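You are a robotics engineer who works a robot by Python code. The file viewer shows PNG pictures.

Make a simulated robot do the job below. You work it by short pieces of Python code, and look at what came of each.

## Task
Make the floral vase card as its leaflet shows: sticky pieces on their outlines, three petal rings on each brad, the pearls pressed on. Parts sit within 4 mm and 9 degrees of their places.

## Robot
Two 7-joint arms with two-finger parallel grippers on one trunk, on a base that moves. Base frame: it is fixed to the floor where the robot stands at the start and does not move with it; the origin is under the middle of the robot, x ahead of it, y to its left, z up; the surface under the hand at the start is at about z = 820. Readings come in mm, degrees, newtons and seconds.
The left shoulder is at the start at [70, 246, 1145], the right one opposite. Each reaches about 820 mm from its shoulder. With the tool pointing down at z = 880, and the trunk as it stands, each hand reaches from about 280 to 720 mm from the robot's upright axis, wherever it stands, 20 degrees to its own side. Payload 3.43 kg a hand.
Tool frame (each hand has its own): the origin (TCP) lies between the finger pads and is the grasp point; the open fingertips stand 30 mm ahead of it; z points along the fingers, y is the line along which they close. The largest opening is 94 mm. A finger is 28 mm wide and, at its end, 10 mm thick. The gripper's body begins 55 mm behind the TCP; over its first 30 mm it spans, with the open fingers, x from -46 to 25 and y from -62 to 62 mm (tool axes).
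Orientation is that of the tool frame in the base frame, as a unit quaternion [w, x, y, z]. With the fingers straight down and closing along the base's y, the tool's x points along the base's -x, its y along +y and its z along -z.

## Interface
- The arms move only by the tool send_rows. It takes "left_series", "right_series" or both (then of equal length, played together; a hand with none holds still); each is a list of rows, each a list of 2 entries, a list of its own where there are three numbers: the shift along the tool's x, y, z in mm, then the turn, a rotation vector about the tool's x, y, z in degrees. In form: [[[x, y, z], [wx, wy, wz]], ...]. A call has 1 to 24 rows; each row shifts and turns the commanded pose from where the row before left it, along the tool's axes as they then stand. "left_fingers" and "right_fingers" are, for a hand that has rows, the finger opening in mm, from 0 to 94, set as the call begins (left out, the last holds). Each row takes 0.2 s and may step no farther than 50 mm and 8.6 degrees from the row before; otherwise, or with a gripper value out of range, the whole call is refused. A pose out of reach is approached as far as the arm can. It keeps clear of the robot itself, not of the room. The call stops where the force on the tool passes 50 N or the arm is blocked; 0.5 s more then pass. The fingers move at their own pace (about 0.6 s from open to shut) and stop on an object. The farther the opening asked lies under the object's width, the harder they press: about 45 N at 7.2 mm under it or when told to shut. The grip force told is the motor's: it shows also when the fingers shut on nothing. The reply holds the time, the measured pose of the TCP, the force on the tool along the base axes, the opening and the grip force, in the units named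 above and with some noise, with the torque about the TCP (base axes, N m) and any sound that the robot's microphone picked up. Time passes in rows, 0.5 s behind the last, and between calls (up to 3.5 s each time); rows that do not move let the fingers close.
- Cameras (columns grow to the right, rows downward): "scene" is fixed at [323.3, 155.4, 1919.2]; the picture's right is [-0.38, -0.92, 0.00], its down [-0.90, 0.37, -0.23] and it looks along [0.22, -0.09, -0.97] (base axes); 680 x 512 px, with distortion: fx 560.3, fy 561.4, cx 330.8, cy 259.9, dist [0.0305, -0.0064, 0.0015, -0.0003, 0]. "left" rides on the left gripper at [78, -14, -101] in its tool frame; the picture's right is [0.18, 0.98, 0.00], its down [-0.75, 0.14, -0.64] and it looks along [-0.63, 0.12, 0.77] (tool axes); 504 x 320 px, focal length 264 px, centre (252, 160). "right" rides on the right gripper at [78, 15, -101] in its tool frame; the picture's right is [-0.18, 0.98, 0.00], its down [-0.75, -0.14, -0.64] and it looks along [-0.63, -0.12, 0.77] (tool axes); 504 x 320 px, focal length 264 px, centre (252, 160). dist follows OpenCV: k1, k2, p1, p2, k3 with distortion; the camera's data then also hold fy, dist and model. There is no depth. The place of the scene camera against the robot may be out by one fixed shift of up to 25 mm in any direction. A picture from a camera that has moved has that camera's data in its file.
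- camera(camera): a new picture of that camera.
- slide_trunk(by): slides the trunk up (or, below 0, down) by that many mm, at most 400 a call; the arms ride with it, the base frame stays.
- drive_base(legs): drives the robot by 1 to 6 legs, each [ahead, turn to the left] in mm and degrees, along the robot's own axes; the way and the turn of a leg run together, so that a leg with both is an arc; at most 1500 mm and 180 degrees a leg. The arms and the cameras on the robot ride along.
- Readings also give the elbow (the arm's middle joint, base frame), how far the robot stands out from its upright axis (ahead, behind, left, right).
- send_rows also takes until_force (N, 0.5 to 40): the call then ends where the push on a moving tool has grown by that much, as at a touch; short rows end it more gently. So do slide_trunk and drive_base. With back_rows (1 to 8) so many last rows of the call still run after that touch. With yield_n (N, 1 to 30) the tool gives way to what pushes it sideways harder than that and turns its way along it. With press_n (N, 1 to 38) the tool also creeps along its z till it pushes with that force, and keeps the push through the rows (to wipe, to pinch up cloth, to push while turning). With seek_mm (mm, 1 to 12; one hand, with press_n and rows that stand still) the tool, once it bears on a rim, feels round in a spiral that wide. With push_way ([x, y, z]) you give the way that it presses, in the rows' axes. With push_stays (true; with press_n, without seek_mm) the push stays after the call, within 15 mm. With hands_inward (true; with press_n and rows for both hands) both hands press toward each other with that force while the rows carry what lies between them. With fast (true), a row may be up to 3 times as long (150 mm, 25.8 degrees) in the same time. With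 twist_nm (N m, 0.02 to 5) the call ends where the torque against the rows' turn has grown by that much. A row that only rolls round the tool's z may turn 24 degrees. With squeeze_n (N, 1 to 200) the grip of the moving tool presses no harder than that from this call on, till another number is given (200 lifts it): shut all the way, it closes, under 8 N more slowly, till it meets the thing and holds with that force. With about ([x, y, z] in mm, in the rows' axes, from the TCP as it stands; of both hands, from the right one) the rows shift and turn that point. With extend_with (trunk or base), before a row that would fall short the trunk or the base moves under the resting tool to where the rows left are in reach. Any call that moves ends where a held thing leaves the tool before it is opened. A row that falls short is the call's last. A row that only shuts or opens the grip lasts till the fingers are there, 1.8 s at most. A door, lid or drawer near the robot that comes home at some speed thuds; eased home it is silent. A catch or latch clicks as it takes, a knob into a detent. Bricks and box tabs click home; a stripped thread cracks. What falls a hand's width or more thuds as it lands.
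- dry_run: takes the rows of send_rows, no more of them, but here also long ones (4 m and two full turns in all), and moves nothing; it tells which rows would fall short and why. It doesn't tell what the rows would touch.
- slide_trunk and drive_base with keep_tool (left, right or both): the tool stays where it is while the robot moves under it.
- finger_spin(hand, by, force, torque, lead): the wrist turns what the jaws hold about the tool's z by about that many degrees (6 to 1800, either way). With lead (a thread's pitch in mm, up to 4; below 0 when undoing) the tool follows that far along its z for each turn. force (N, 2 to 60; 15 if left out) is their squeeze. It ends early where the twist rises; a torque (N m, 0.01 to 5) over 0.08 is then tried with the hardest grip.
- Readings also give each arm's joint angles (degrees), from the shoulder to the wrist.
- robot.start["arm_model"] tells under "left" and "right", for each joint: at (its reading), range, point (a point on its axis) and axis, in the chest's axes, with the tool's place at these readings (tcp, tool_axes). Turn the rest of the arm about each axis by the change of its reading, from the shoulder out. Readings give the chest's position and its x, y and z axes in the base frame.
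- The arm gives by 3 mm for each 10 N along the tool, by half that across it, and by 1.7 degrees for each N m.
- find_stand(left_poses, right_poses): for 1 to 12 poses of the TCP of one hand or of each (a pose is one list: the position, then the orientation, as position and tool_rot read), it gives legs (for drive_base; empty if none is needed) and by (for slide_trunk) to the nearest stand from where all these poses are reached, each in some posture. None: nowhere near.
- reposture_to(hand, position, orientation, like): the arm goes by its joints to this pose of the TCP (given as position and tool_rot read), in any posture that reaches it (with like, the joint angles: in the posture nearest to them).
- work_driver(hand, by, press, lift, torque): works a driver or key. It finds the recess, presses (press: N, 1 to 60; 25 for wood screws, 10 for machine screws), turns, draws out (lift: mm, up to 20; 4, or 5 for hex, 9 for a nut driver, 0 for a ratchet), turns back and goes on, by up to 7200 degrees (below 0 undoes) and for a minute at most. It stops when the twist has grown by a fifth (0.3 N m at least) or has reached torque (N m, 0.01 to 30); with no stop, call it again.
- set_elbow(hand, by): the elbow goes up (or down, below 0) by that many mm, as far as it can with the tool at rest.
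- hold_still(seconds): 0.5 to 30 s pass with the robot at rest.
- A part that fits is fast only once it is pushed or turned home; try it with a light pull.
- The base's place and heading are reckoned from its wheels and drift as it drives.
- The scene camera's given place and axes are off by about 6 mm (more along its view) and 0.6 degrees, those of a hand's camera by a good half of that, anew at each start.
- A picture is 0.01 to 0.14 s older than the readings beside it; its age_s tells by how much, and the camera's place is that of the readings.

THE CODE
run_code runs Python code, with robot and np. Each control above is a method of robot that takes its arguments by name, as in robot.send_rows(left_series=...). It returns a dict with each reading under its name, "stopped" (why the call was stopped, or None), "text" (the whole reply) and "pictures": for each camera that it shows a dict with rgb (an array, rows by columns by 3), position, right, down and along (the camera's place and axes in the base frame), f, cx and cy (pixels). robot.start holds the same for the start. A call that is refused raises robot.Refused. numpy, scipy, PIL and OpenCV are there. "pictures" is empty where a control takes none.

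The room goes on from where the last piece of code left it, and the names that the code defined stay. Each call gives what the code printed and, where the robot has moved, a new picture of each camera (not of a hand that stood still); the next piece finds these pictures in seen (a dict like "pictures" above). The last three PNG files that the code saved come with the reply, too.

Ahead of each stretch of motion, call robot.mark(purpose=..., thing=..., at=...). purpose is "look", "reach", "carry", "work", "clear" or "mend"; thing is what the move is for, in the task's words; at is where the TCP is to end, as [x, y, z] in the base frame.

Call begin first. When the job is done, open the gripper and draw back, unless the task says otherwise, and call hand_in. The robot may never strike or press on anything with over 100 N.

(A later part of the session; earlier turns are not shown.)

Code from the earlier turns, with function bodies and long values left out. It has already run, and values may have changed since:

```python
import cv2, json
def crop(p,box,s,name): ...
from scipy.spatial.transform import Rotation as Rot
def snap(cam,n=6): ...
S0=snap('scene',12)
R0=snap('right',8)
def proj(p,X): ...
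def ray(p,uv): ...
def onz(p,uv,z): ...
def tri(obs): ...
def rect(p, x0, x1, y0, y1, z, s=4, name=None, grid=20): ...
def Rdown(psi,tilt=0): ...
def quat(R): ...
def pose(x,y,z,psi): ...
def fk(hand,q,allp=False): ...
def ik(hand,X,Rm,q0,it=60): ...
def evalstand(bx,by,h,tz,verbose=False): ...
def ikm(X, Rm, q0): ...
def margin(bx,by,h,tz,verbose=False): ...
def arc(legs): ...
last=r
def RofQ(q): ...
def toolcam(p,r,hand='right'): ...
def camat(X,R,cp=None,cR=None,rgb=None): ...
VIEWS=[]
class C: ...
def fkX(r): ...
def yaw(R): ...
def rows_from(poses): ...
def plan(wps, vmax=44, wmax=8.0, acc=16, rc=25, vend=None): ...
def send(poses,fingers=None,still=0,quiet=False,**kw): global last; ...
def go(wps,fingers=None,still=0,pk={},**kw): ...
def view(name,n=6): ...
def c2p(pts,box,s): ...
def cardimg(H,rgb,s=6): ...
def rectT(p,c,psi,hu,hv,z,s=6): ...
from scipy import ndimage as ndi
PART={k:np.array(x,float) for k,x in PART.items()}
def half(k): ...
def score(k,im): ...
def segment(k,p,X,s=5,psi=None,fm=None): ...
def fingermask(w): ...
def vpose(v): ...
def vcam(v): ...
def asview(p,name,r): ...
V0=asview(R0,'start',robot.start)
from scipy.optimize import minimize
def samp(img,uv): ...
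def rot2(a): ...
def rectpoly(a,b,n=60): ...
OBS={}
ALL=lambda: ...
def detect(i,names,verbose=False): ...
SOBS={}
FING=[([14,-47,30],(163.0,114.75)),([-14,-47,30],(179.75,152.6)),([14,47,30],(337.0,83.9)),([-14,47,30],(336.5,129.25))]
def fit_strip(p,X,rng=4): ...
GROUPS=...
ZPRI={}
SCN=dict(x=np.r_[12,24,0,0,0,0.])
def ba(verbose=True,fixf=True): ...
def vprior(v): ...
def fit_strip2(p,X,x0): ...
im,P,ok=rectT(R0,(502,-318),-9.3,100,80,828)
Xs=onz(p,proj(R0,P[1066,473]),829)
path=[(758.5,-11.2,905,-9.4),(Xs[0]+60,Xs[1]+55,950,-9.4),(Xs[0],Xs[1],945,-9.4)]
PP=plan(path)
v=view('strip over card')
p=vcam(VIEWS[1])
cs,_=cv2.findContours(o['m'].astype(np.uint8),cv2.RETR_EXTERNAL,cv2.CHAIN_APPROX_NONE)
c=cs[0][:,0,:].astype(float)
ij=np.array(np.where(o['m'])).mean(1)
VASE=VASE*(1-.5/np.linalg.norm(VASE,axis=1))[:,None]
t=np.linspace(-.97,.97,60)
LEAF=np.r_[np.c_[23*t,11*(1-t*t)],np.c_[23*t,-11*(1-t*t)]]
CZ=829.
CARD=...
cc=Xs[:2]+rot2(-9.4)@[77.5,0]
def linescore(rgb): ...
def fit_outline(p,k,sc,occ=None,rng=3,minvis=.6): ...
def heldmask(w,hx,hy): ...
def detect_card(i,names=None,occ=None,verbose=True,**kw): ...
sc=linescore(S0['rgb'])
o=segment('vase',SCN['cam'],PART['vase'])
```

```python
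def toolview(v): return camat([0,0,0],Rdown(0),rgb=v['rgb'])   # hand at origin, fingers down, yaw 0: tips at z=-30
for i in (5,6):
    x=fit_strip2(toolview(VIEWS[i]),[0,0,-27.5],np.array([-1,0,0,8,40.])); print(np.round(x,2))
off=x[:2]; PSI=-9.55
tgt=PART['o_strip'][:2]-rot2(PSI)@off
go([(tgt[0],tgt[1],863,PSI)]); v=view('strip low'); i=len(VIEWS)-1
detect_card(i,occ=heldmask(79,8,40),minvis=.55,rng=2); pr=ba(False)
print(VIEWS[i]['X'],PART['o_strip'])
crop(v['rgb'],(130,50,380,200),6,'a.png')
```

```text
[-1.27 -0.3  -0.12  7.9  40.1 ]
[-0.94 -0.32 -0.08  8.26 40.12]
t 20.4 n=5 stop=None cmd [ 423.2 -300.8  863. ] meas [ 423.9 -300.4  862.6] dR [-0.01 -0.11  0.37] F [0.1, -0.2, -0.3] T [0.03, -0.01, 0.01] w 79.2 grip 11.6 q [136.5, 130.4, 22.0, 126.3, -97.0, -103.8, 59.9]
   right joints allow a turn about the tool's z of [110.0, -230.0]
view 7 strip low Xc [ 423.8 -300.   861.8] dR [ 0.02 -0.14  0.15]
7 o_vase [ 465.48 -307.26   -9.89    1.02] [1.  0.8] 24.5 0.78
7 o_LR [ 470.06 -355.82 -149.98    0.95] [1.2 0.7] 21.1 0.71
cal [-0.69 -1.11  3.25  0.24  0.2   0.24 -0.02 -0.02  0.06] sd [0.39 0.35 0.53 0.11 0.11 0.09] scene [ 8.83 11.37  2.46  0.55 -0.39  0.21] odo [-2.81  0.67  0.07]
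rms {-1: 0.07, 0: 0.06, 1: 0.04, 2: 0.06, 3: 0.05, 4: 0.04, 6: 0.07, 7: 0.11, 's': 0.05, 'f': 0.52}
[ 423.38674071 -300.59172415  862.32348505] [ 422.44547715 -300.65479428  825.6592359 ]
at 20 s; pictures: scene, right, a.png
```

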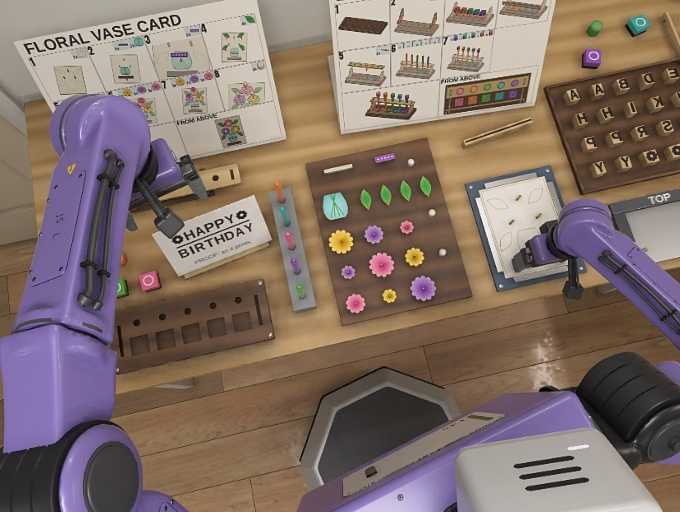

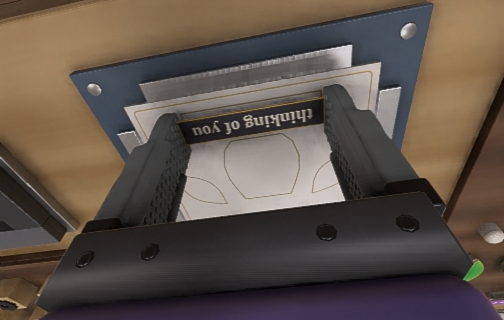

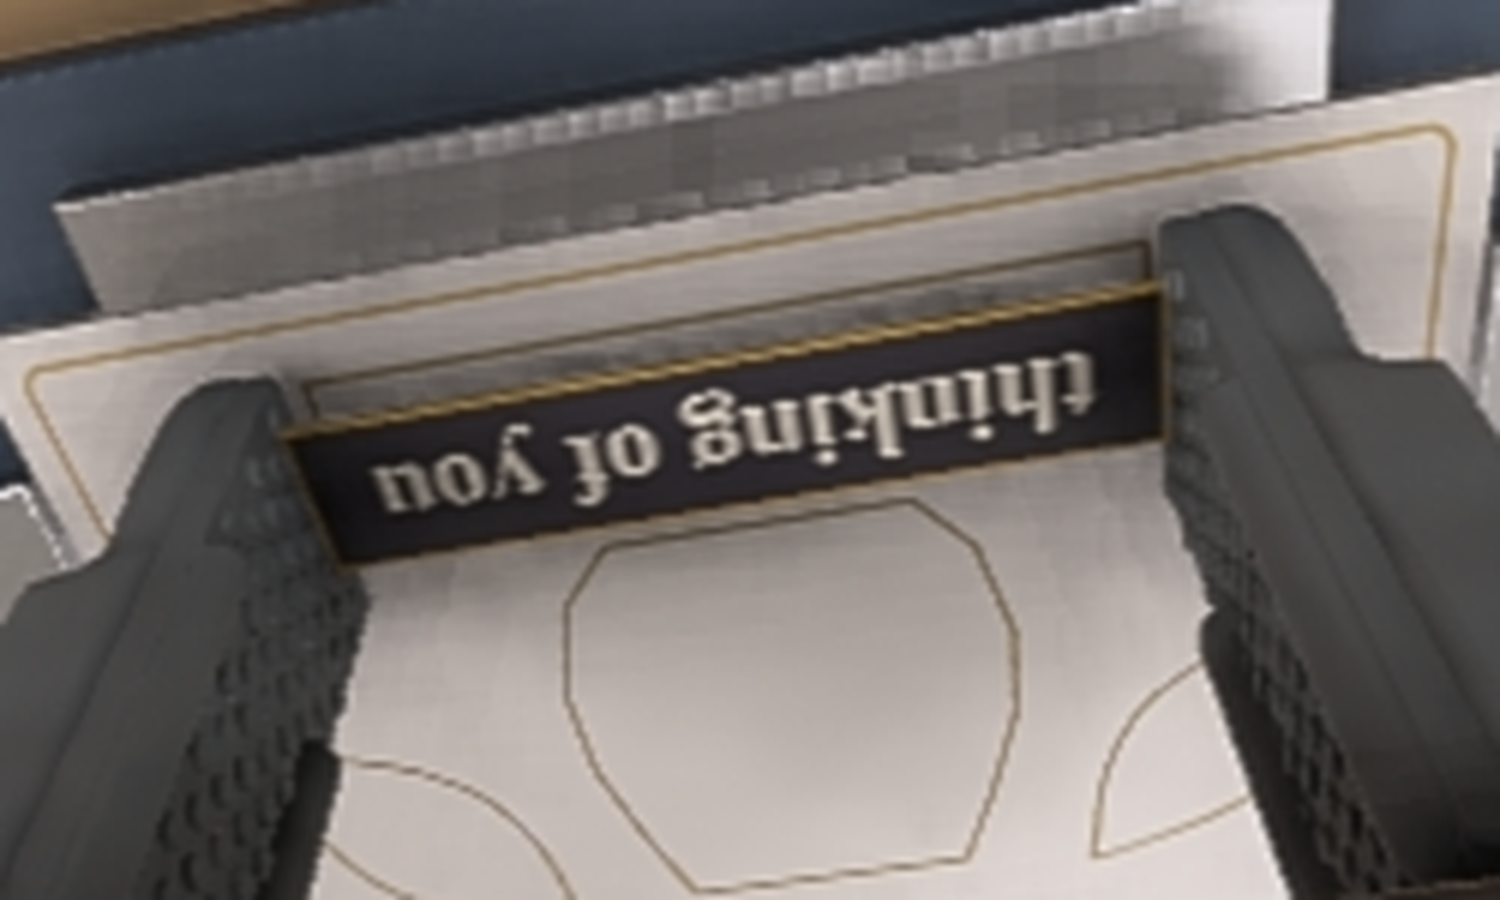

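```python
robot.mark(purpose='work',thing='greeting strip',at=[423.2,-300.8,856])
R_=Rdown(-9.65)
send([(np.array([423.1,-300.7,z]),R_) for z in (860,857.5,855.5,854)],still=3,until_force=14); v=view('strip down'); i=len(VIEWS)-1
detect_card(i,occ=heldmask(79,8,40),minvis=.55,rng=2)
print(np.round(fit_strip2(toolview(v),[0,0,-27.5],np.array([-1,0,0,8,40.])),2))
crop(v['rgb'],(130,50,380,200),6,'a.png')
```

```text
t 21.9 n=7 stop=None cmd [ 423.1 -300.7  854. ] meas [ 423.8 -301.1  858.7] dR [-0.02 -0.23  0.47] F [-2.0, -0.9, 12.1] T [0.04, 0.13, -0.06] w 79.2 grip 11.8 q [137.2, 130.8, 21.2, 125.6, -97.7, -103.5, 59.4]
   left_mean force [-0.35, -0.1, 0.07]
   right_mean force [-1.54, -1.57, 12.42]
   right joints allow a turn about the tool's z of [110.0, -230.0]
view 8 strip down Xc [ 423.4 -301.4  858.9] dR [-0.08 -0.21  0.3 ]
8 o_vase [ 464.89 -308.08   -9.81    1.02] [ 0.2 -0.4] 25.4 0.88
8 o_LR [ 469.51 -356.63 -149.57    0.95] [ 0.4 -0.5] 21.7 0.73
[-1.02 -0.36 -0.09  8.07 40.15]
at 22 s; pictures: scene, right, a.png
```

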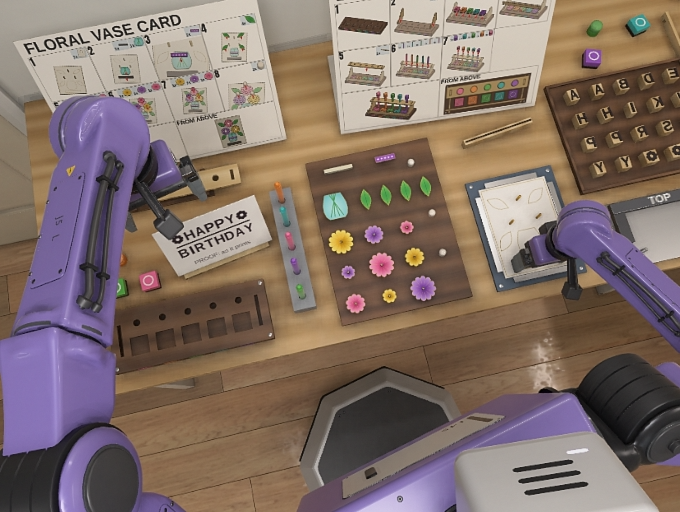

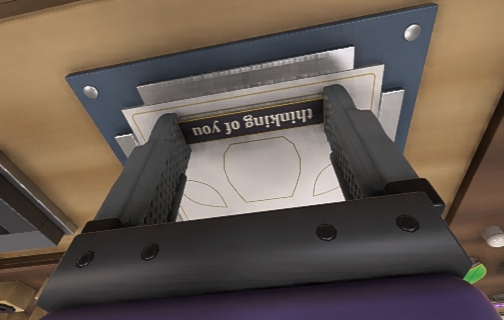

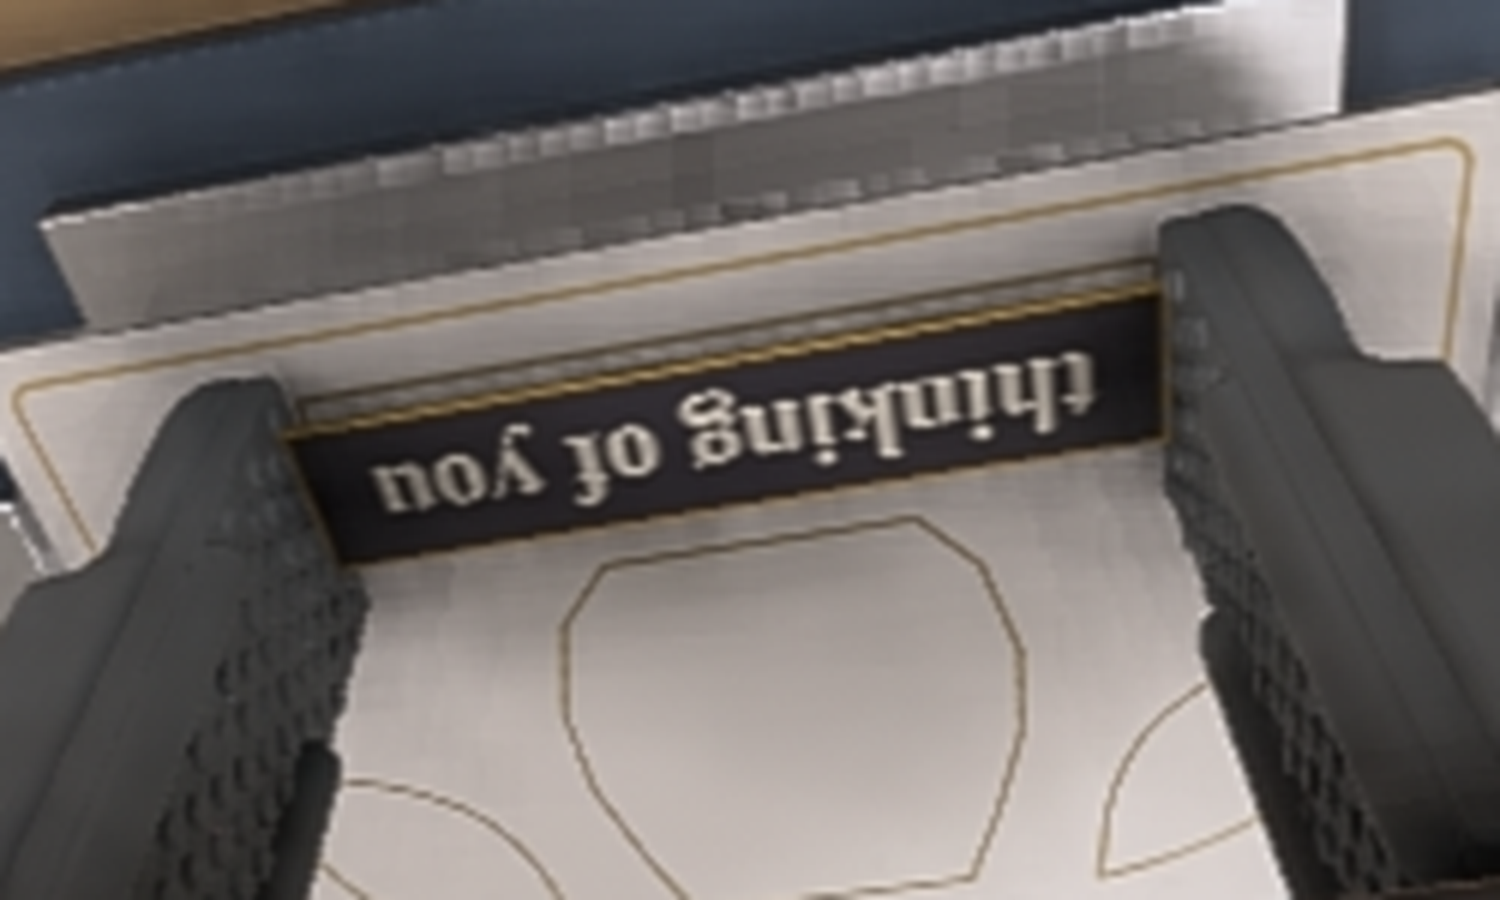

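```python
pr=ba(False); print(VIEWS[8]['X'],PART['o_strip'])
send([(np.array([423.1,-300.7,z]),R_) for z in (857,858.9)],still=4); v=view('strip pull'); i=len(VIEWS)-1
detect_card(i,occ=heldmask(79,8,40),minvis=.55,rng=2)
```

```text
cal [-0.73 -1.11  3.23  0.26  0.2   0.26 -0.02 -0.    0.07] sd [0.39 0.35 0.53 0.11 0.11 0.08] scene [ 8.62 11.38  2.73  0.57 -0.4   0.18] odo [-2.99  0.74  0.06]
rms {-1: 0.06, 0: 0.07, 1: 0.05, 2: 0.06, 3: 0.05, 4: 0.03, 6: 0.05, 7: 0.17, 8: 0.12, 's': 0.04, 'f': 0.53}
[ 423.82169058 -301.07007075  857.60281342] [ 422.2856477  -300.68157152  825.24348334]
t 23.2 n=6 stop=None cmd [ 423.1 -300.7  858.9] meas [ 422.6 -299.4  858.6] dR [-0.02 -0.23  0.47] F [1.5, -0.3, 0.7] T [-0.01, 0.04, 0.03] w 79.2 grip 10.8 q [136.6, 130.7, 21.6, 126.1, -97.6, -103.5, 59.6]
   left_mean force [0.07, 0.27, -0.19]
   right_mean force [0.24, -0.15, 1.25]
   right joints allow a turn about the tool's z of [110.0, -230.0]
view 9 strip pull Xc [ 424.2 -300.1  859.6] dR [ 0.04 -0.21  0.43]
9 o_vase [ 465.68 -306.85   -9.72    1.02] [1.2 0.9] 25.4 0.82
9 o_LL [ 486.25 -262.83  131.73    0.93] [1.6 0.7] 21.3 0.55
9 o_LR [ 470.22 -355.52 -149.67    0.95] [1.3 0.6] 21.0 0.71
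at 23 s; pictures: scene
```

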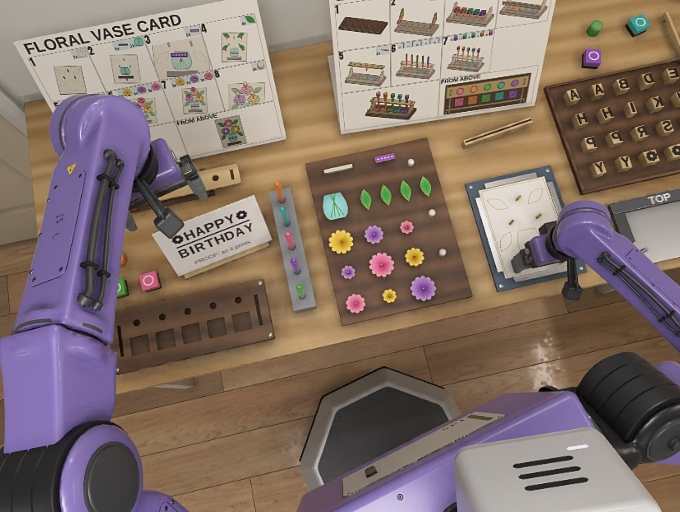

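```python
send([(np.array([423.1,-300.7,z]),R_) for z in (861,)],still=4); v=view('strip pull2'); i=len(VIEWS)-1
def rel_card(v,occ):
    # card outlines against the hand: scale of the vase outline and its place, for a hand at a fixed pose
    p=camat([423.1,-300.7,858],R_,rgb=v['rgb']); sc=linescore(v['rgb'])
    return [np.round(fit_outline(p,k,sc,occ,rng=3,minvis=.5)['x'],3) for k in ('o_vase','o_LR')]
for j in (7,8,9,10): print(j,rel_card(VIEWS[j],heldmask(79,8,40)))
crop(np.vstack([VIEWS[j]['rgb'][50:130,100:420] for j in (8,9,10)]),(0,0,320,240),4.5,'a.png')
```

```text
t 24.3 n=5 stop=None cmd [ 423.1 -300.7  861. ] meas [ 424.1 -301.1  861.3] dR [ 0.1  -0.12  0.47] F [0.2, -0.6, 0.0] T [-0.04, 0.03, -0.01] w 79.2 grip 11.1 q [136.4, 130.6, 22.0, 126.3, -97.2, -103.7, 59.8]
   left_mean force [0.17, 0.29, -0.21]
   right_mean force [0.14, 0.2, -0.13]
   right joints allow a turn about the tool's z of [110.0, -230.0]
view 10 strip pull2 Xc [ 423.6 -300.6  860.9] dR [ 0.05 -0.09  0.4 ]
7 [array([ 460.826, -306.93 ,  -10.095,    0.986]), array([ 465.086, -353.97 , -150.268,    0.917])]
8 [array([ 463.726, -307.648,  -10.063,    1.012]), array([ 467.908, -355.973, -149.784,    0.939])]
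9 [array([ 464.011, -307.793,  -10.096,    1.011]), array([ 468.229, -356.05 , -149.924,    0.937])]
10 [array([ 462.361, -307.176,   -9.971,    0.997]), array([ 466.622, -354.698, -150.022,    0.924])]
at 24 s; pictures: scene, a.png
```

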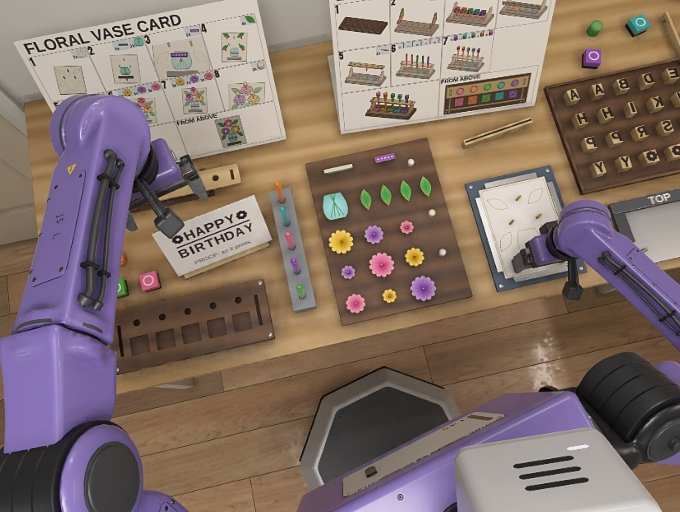

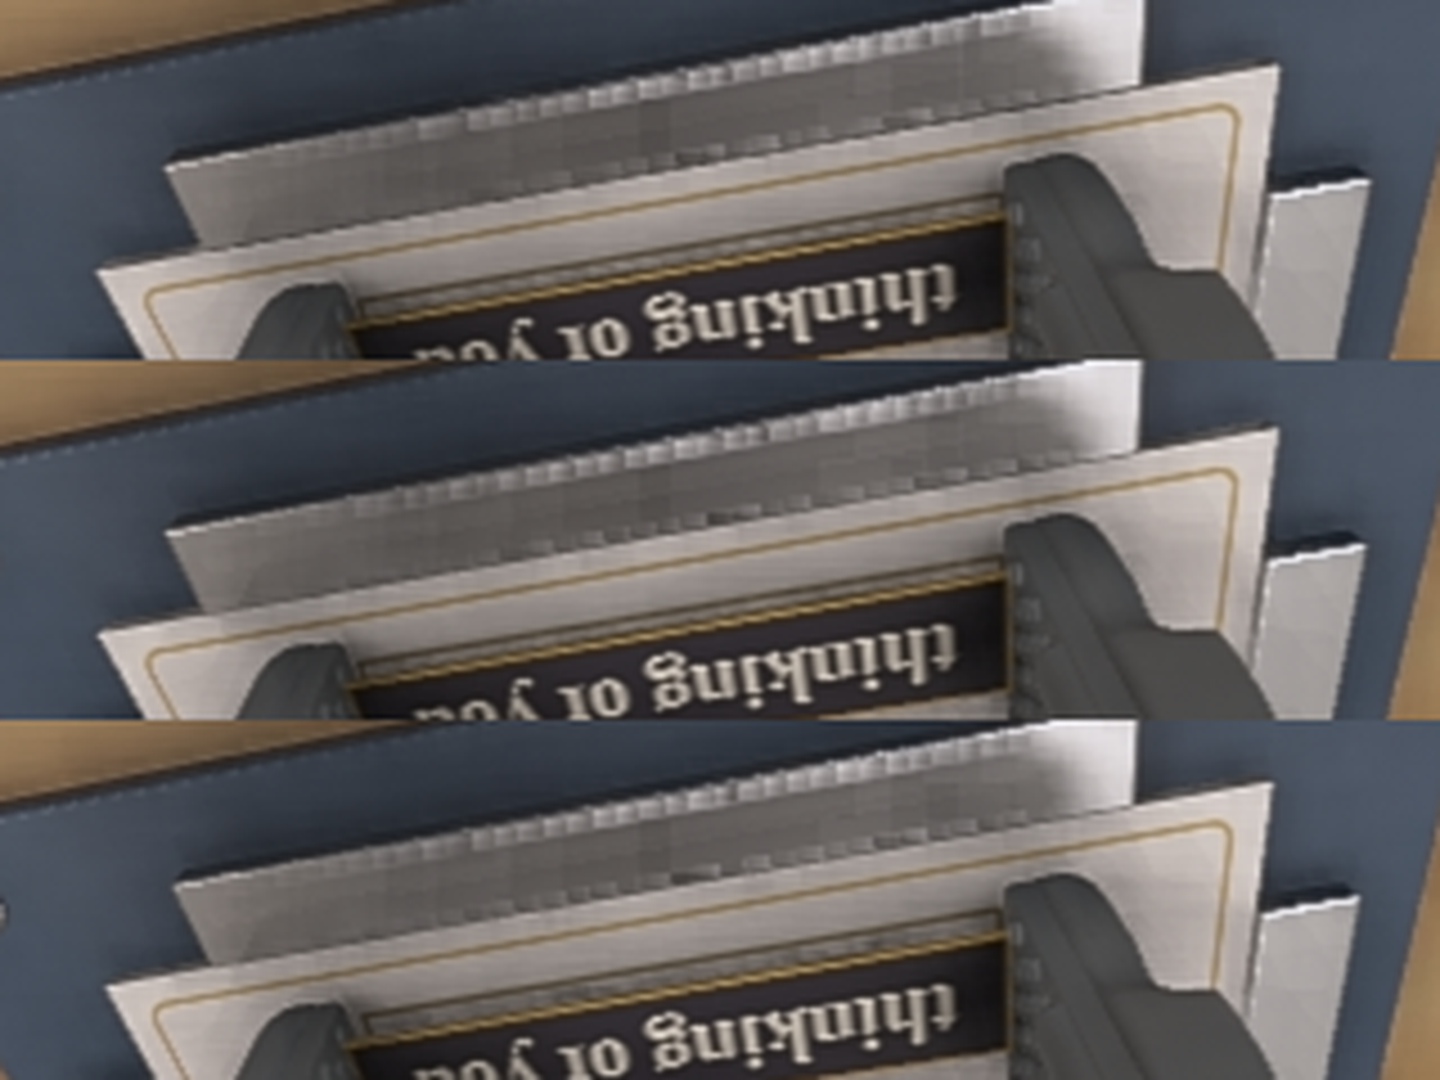

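```python
def shift(a,b,box):
    A=a[box[1]:box[3],box[0]:box[2]].astype(np.float32).mean(2); B=b[box[1]:box[3],box[0]:box[2]].astype(np.float32).mean(2)
    W=np.eye(2,3,dtype=np.float32); cc,W=cv2.findTransformECC(A,B,W,cv2.MOTION_TRANSLATION,(3,100,1e-6),None,1); return np.round(W[:,2],2),round(cc,3)
for j in (8,9,10): print(j,shift(VIEWS[7]['rgb'],VIEWS[j]['rgb'],(225,116,275,128)))
robot.mark(purpose='mend',thing='greeting strip',at=[423.1,-300.7,859])
send([(np.array([423.1,-300.7,z]),R_) for z in (858.6,)],still=1)
send([],fingers=88,still=3); v=view('strip released')
print(shift(VIEWS[9]['rgb'],v['rgb'],(225,116,275,128)),shift(VIEWS[9]['rgb'],v['rgb'],(200,130,320,190)))
print(np.round(fit_strip2(toolview(v),[0,0,-27.5],np.array([-1.5,0,0,8,40.])),2))
crop(v['rgb'],(130,50,380,200),6,'a.png')
```

```text
8 (array([-0.01, -0.01], dtype=float32), 1.0)
9 (array([-0., -0.], dtype=float32), 1.0)
10 (array([ 0., -0.], dtype=float32), 1.0)
t 24.9 n=2 stop=None cmd [ 423.1 -300.7  858.6] meas [ 424.  -300.   858.8] dR [-0.01 -0.11  0.47] F [0.8, 0.3, 0.6] T [-0.02, 0.03, -0.01] w 79.2 grip 10.9 q [136.6, 130.6, 21.6, 126.0, -97.5, -103.3, 59.6]
   right joints allow a turn about the tool's z of [110.0, -230.0]
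t 25.8 n=3 stop=None cmd [ 423.1 -300.7  858.6] meas [ 424.1 -299.9  858.7] dR [-0.01 -0.11  0.47] F [-0.6, 0.3, 2.8] T [-0.03, 0.03, 0.0] w 88.2 grip 0.1 q [136.7, 130.4, 21.5, 125.9, -97.5, -103.3, 59.6]
   left_mean force [0.27, -0.17, 0.05]
   right_mean force [-0.08, 0.19, 2.12]
   right joints allow a turn about the tool's z of [110.0, -230.0]
view 11 strip released Xc [ 423.4 -300.8  858.8] dR [-0.03 -0.17  0.32]
(array([-0.52, -3.02], dtype=float32), 0.97) (array([-0.46, -2.9 ], dtype=float32), 0.916)
[-0.36 -0.38 -0.24 10.47 39.22]
at 26 s; pictures: scene, right, a.png
```

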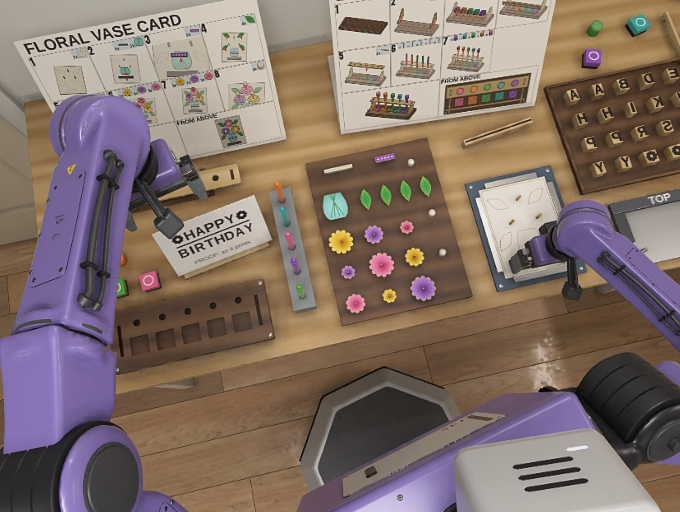

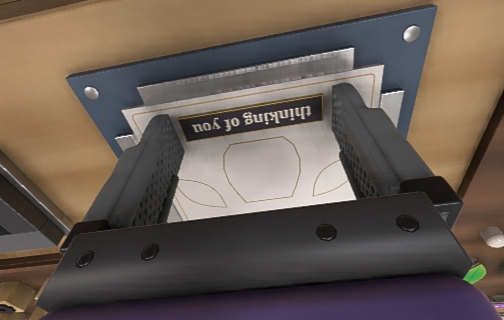

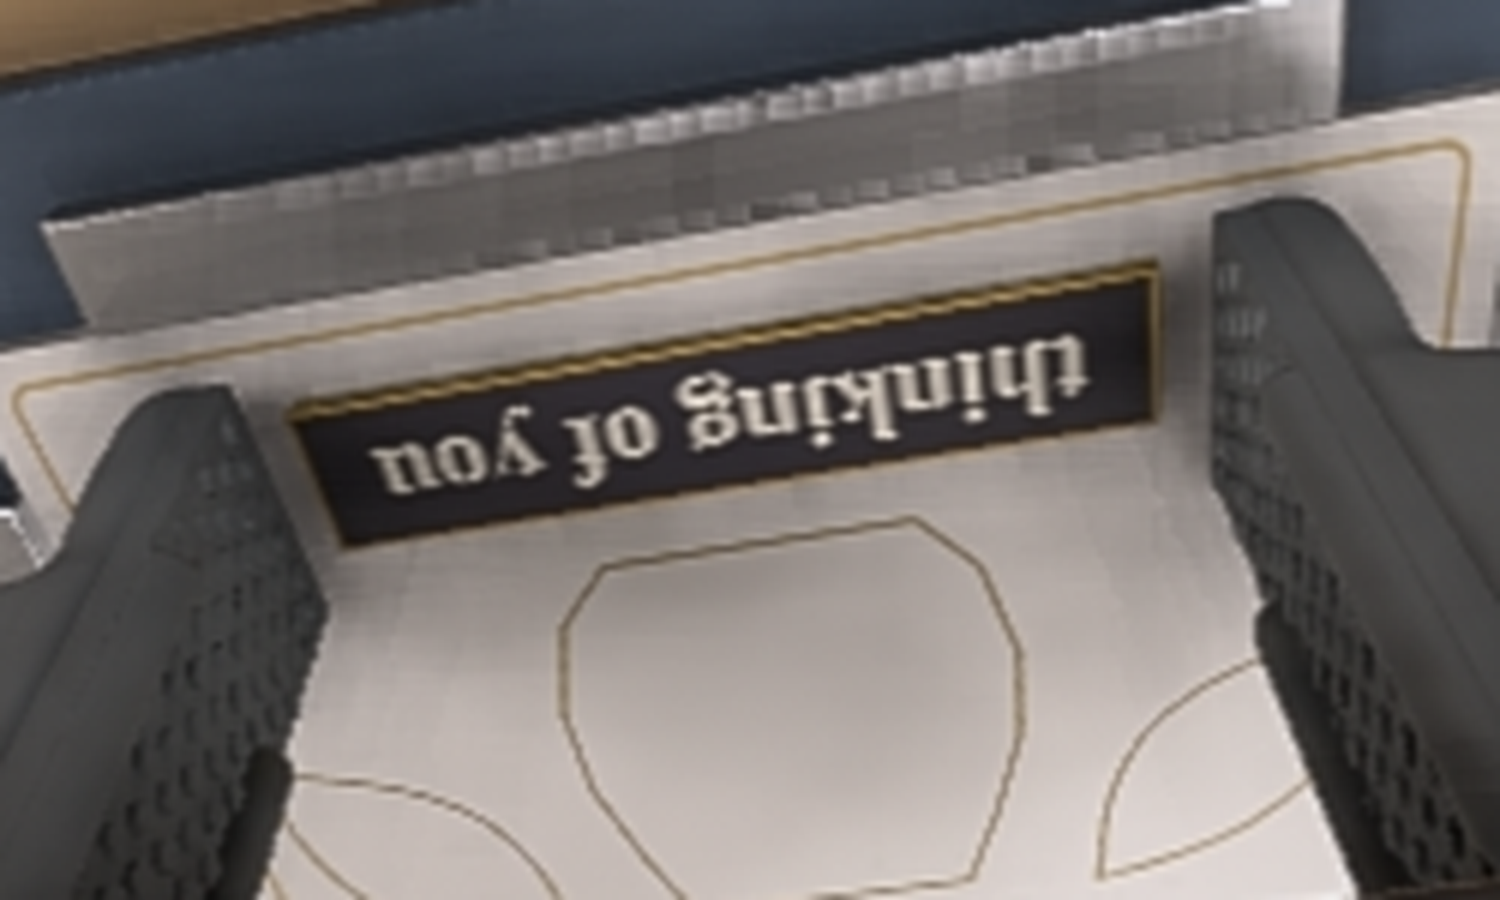

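```python
for k in [k for k in OBS if k[0] in (9,10)]: del OBS[k]
ZPRI['o_vase']=(829.1,.25)
FOBS=[(np.array([a[0],a[1]+np.sign(a[1])*.85,a[2]],float),np.array(b),.8) for a,b in FING]
pr=ba(False); print({k:np.round(PART[k],1).tolist() for k in ('o_strip','o_vase','vase','band','leaf1','yL','pearl1')})
send([(np.array([423.1,-300.7,z]),R_) for z in (862,866)])
robot.mark(purpose='work',thing='greeting strip',at=[422.4,-300.7,861])
send([(np.array([422.5,-300.7,z]),R_) for z in (866,866,864,861.5,859,856.5)],fingers=30,still=5); v=view('strip pressed')
print(last['text'])
crop(v['rgb'],(130,50,380,200),6,'a.png')
```

```text
cal [ 0.74 -0.8   0.45  0.28  0.17  0.28 -0.09 -0.08  0.04] sd [0.43 0.38 0.53 0.11 0.11 0.09] scene [ 9.   11.69  6.19  0.58 -0.3   0.14] odo [-2.88  0.82  0.09]
rms {-1: 0.06, 0: 0.08, 1: 0.05, 2: 0.06, 3: 0.05, 4: 0.04, 6: 0.1, 7: 0.13, 8: 0.17, 's': 0.05, 'f': 0.52}
{'o_strip': [420.5, -299.9, 828.9], 'o_vase': [462.5, -307.0, 829.0], 'vase': [681.2, 28.4, 838.1], 'band': [739.6, -108.5, 838.0], 'leaf1': [670.7, -35.8, 838.1], 'yL': [606.9, 46.1, 840.3], 'pearl1': [509.9, -133.8, 836.9]}
t 26.7 n=2 stop=None cmd [ 423.1 -300.7  866. ] meas [ 423.9 -300.7  865. ] dR [-0.02 -0.23  0.47] F [-0.1, 0.1, -0.5] T [0.0, 0.0, 0.02] w 88.2 grip 0.1 q [136.4, 130.6, 22.8, 126.9, -96.2, -104.8, 60.3]
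   right joints allow a turn about the tool's z of [110.0, -230.0]
t 32.6 n=11 stop=None cmd [ 422.5 -300.7  856.5] meas [ 424.  -300.3  862.2] dR [-0.14 -0.33  0.13] F [-1.3, -0.1, 12.6] T [0.05, 0.08, -0.02] w 31.3 grip 2.5 q [136.7, 130.8, 21.8, 126.3, -97.4, -103.9, 60.0]
   left_mean force [0.2, 0.09, 0.02]
   right_mean force [-1.52, -0.74, 12.75]
   right joints allow a turn about the tool's z of [110.0, -230.0]
view 12 strip pressed Xc [ 423.3 -299.   861.6] dR [-0.13 -0.29  0.15]
t: 32.6
left_position: [659.7, 291.4, 1209.5]
left_tool_rot: [0.0, -0.027, 1.0, 0.0]
left_force: [-0.1, -0.2, 0.4]
left_mean force: [0.2, 0.09, 0.02]
left_torque: [0.01, 0.02, 0.0]
left_gripper_width: 94.1
left_finger_force: 0.1
left_joint angles: [146.2, 8.1, 23.1, 77.8, 5.7, -87.6, 47.0]
left_elbow: [342.9, 386.8, 1466.4]
right_position: [424.0, -300.3, 862.2]
right_tool_rot: [0.003, 0.083, 0.997, -0.001]
right_force: [-1.3, -0.1, 12.6]
right_mean force: [-1.52, -0.74, 12.75]
right_torque: [0.05, 0.08, -0.02]
right_gripper_width: 31.3
right_finger_force: 2.5
right_joint angles: [136.7, 130.8, 21.8, 126.3, -97.4, -103.9, 60.0]
right_elbow: [103.1, -380.0, 1093.0]
right joints allow a turn about the tool's z of: [110.0, -230.0]
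trunk travel left (down, up): [-823.0, 17.0]
robot x, y, heading: [104.4, 94.7, 3.2]
stands out: [622.0, 272.0, 345.0, 547.0]
chest position: [106.0, 93.4, 1242.6]
chest axes: [[0.9984, 0.0566, 0.0009], [-0.0566, 0.9984, -0.0009], [-0.001, 0.0009, 1.0]]
at 33 s; pictures: scene, right, a.png
```

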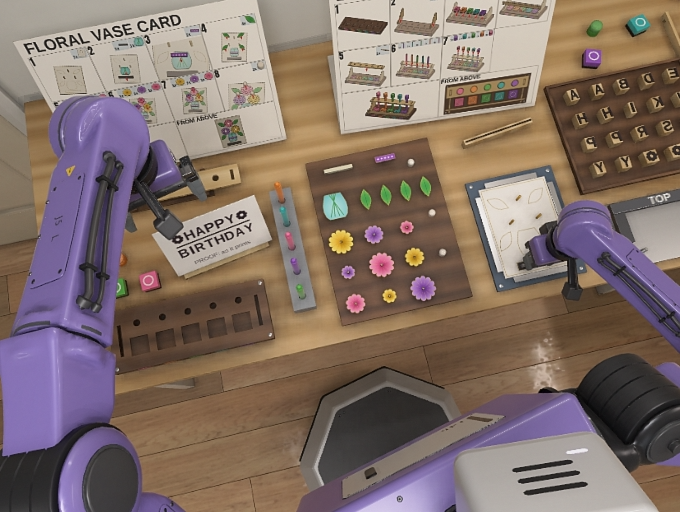

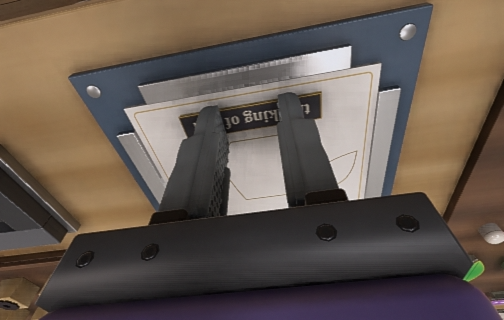

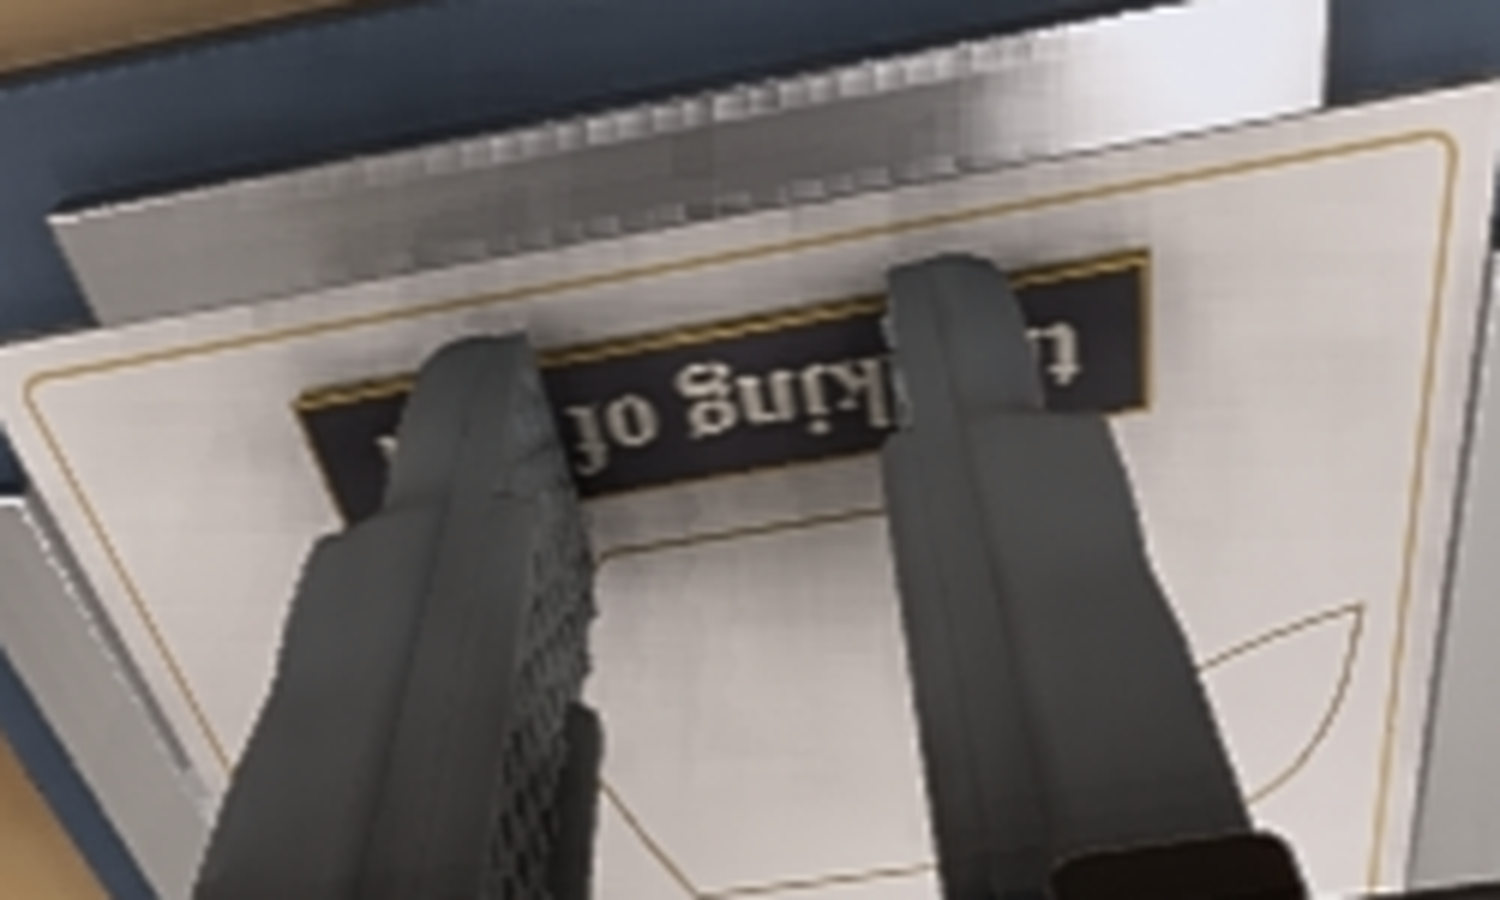

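```python
tv=toolview(VIEWS[9])
for z in (-24,-25):
  for dz in (2.5,3,3.5): print(z,dz,np.round(proj(tv,[0,0,z-dz])-proj(tv,[0,0,z]),2))
for z in (-24,-24.5,-25): print(z,np.round(fit_strip2(tv,[0,0,z],np.array([-4.5,0,0,8,39.5])),2))
tv=toolview(VIEWS[11])
for z in (-27,-27.5,-28): print(z,np.round(fit_strip2(tv,[0,0,z],np.array([-4.5,0,0,8,39.5])),2))
print(PART['stripL'],PART['stripR'],VIEWS[4]['X'],np.linalg.norm(PART['stripL']-PART['stripR']))
print([ (v['name'],np.round(v['X']-v['Xcmd'],1).tolist()) for v in VIEWS if 'X' in v])
```

```text
-24 2.5 [-0.02 -2.41]
-24 3 [-0.03 -2.89]
-24 3.5 [-0.03 -3.36]
-25 2.5 [-0.02 -2.39]
-25 3 [-0.03 -2.86]
-25 3.5 [-0.03 -3.32]
-24 [-3.000e+00  2.000e-02 -1.600e-01  8.020e+00  3.991e+01]
-24.5 [-2.700e+00 -3.000e-02 -1.600e-01  8.050e+00  4.007e+01]
-25 [-2.39 -0.09 -0.16  8.08 40.23]
-27 [-4.11 -0.35 -0.27  9.09 39.95]
-27.5 [-3.82 -0.4  -0.28  9.13 40.1 ]
-28 [-3.64 -0.44 -1.98 14.36 40.22]
[763.30555693  29.64719755 838.13991038] [749.89132591 -49.24282673 838.14264593] [759.2195828  -10.3353584  862.79139955] 80.02235644528244
[('after drive', [0.0, -0.1, -0.0]), ('way1', [-0.4, 0.2, -0.5]), ('way2', [-0.7, 1.0, 0.6]), ('over strip', [-0.7, 1.2, -0.1]), ('at strip', [0.7, 0.9, -0.0]), ('strip over card', [0.2, -0.1, 0.3]), ('strip low', [0.0, 0.2, -0.8]), ('strip down', [0.9, -0.4, 3.8])]
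at 33 s; pictures: none, as the robot has not moved
```

```python
robot.mark(purpose='clear',thing='greeting strip',at=[428,-296,895])
go([(422.5,-300.7,875,-9.65),(428,-296,897,-9.6)],squeeze_n=200); v=view('strip done'); iv=len(VIEWS)-1
detect_card(iv,[k for k in CARD if k!='o_strip'],minvis=.7,rng=2)
X=PART['vase']
robot.mark(purpose='reach',thing='vase',at=[X[0],X[1],866.7])
go([(500,-200,915,-9.5),(X[0]-15,X[1]-20,910,-9.5),(X[0],X[1],888,-9.5)],fingers=64); v=view('over vase'); i=len(VIEWS)-1
detect(i,['vase','leaf1','leaf2','leaf3','band','yL'],True); pr=ba(False); print(PART['vase'],VIEWS[i]['X'])
crop(VIEWS[iv]['rgb'],(100,20,400,200),5,'a.png')
crop(v['rgb'],(100,20,400,200),5,'b.png')
```

```text
t 33.8 n=3 stop=None cmd [ 428. -296.  897.] meas [ 429.9 -295.2  896.9] dR [-0.14 -0.33 -0.04] F [0.3, 0.8, 0.2] T [0.01, 0.04, -0.01] w 30.8 grip 0.1 q [135.3, 127.4, 26.7, 130.2, -90.2, -108.6, 65.3]
   right joints allow a turn about the tool's z of [100.0, -230.0]
view 13 strip done Xc [ 428.1 -296.9  896. ] dR [-0.15 -0.12  0.03]
t 37.6 n=13 stop=None cmd [681.2  28.4 888. ] meas [680.1  29.4 889.6] dR [ 0.11 -0.01 -0.02] F [0.1, 0.5, 0.1] T [0.0, 0.01, -0.01] w 63.9 grip 0.0 q [96.4, 13.1, 49.5, 70.1, -49.6, -66.3, 78.7]
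   right joints allow a turn about the tool's z of [130.0, -260.0]
view 14 over vase Xc [680.7  28.9 889.2] dR [ 0.12  0.07 -0.03]
14 vase [681.3  28.3 838.1] [ 0.1 -0.1] [np.float64(2421.2), np.float64(-10.1), array([54.4, 50.2])]
14 leaf2 [663.7 -77.8 838.1] [ 0.2 -0.5] [np.float64(641.3), np.float64(-9.8), array([45.6, 21.4])]
14 leaf3 [ 656.7 -119.4  838.1] [ 0.1 -0.6] [np.float64(650.6), np.float64(-10.0), array([45.8, 21.4])]
cal [ 0.76 -0.78  0.46  0.27  0.16  0.29 -0.09 -0.08  0.04] sd [0.43 0.37 0.53 0.11 0.1  0.08] scene [ 8.86 11.79  5.94  0.58 -0.32  0.13] odo [-2.89  0.85  0.09]
rms {-1: 0.06, 0: 0.08, 1: 0.05, 2: 0.06, 3: 0.05, 4: 0.04, 6: 0.09, 7: 0.13, 8: 0.17, 14: 0.02, 's': 0.05, 'f': 0.52}
[681.18064392  28.27462899 838.25544535] [680.57516442  29.02317397 888.82776394]
at 38 s; pictures: scene, right, a.png, b.png
```

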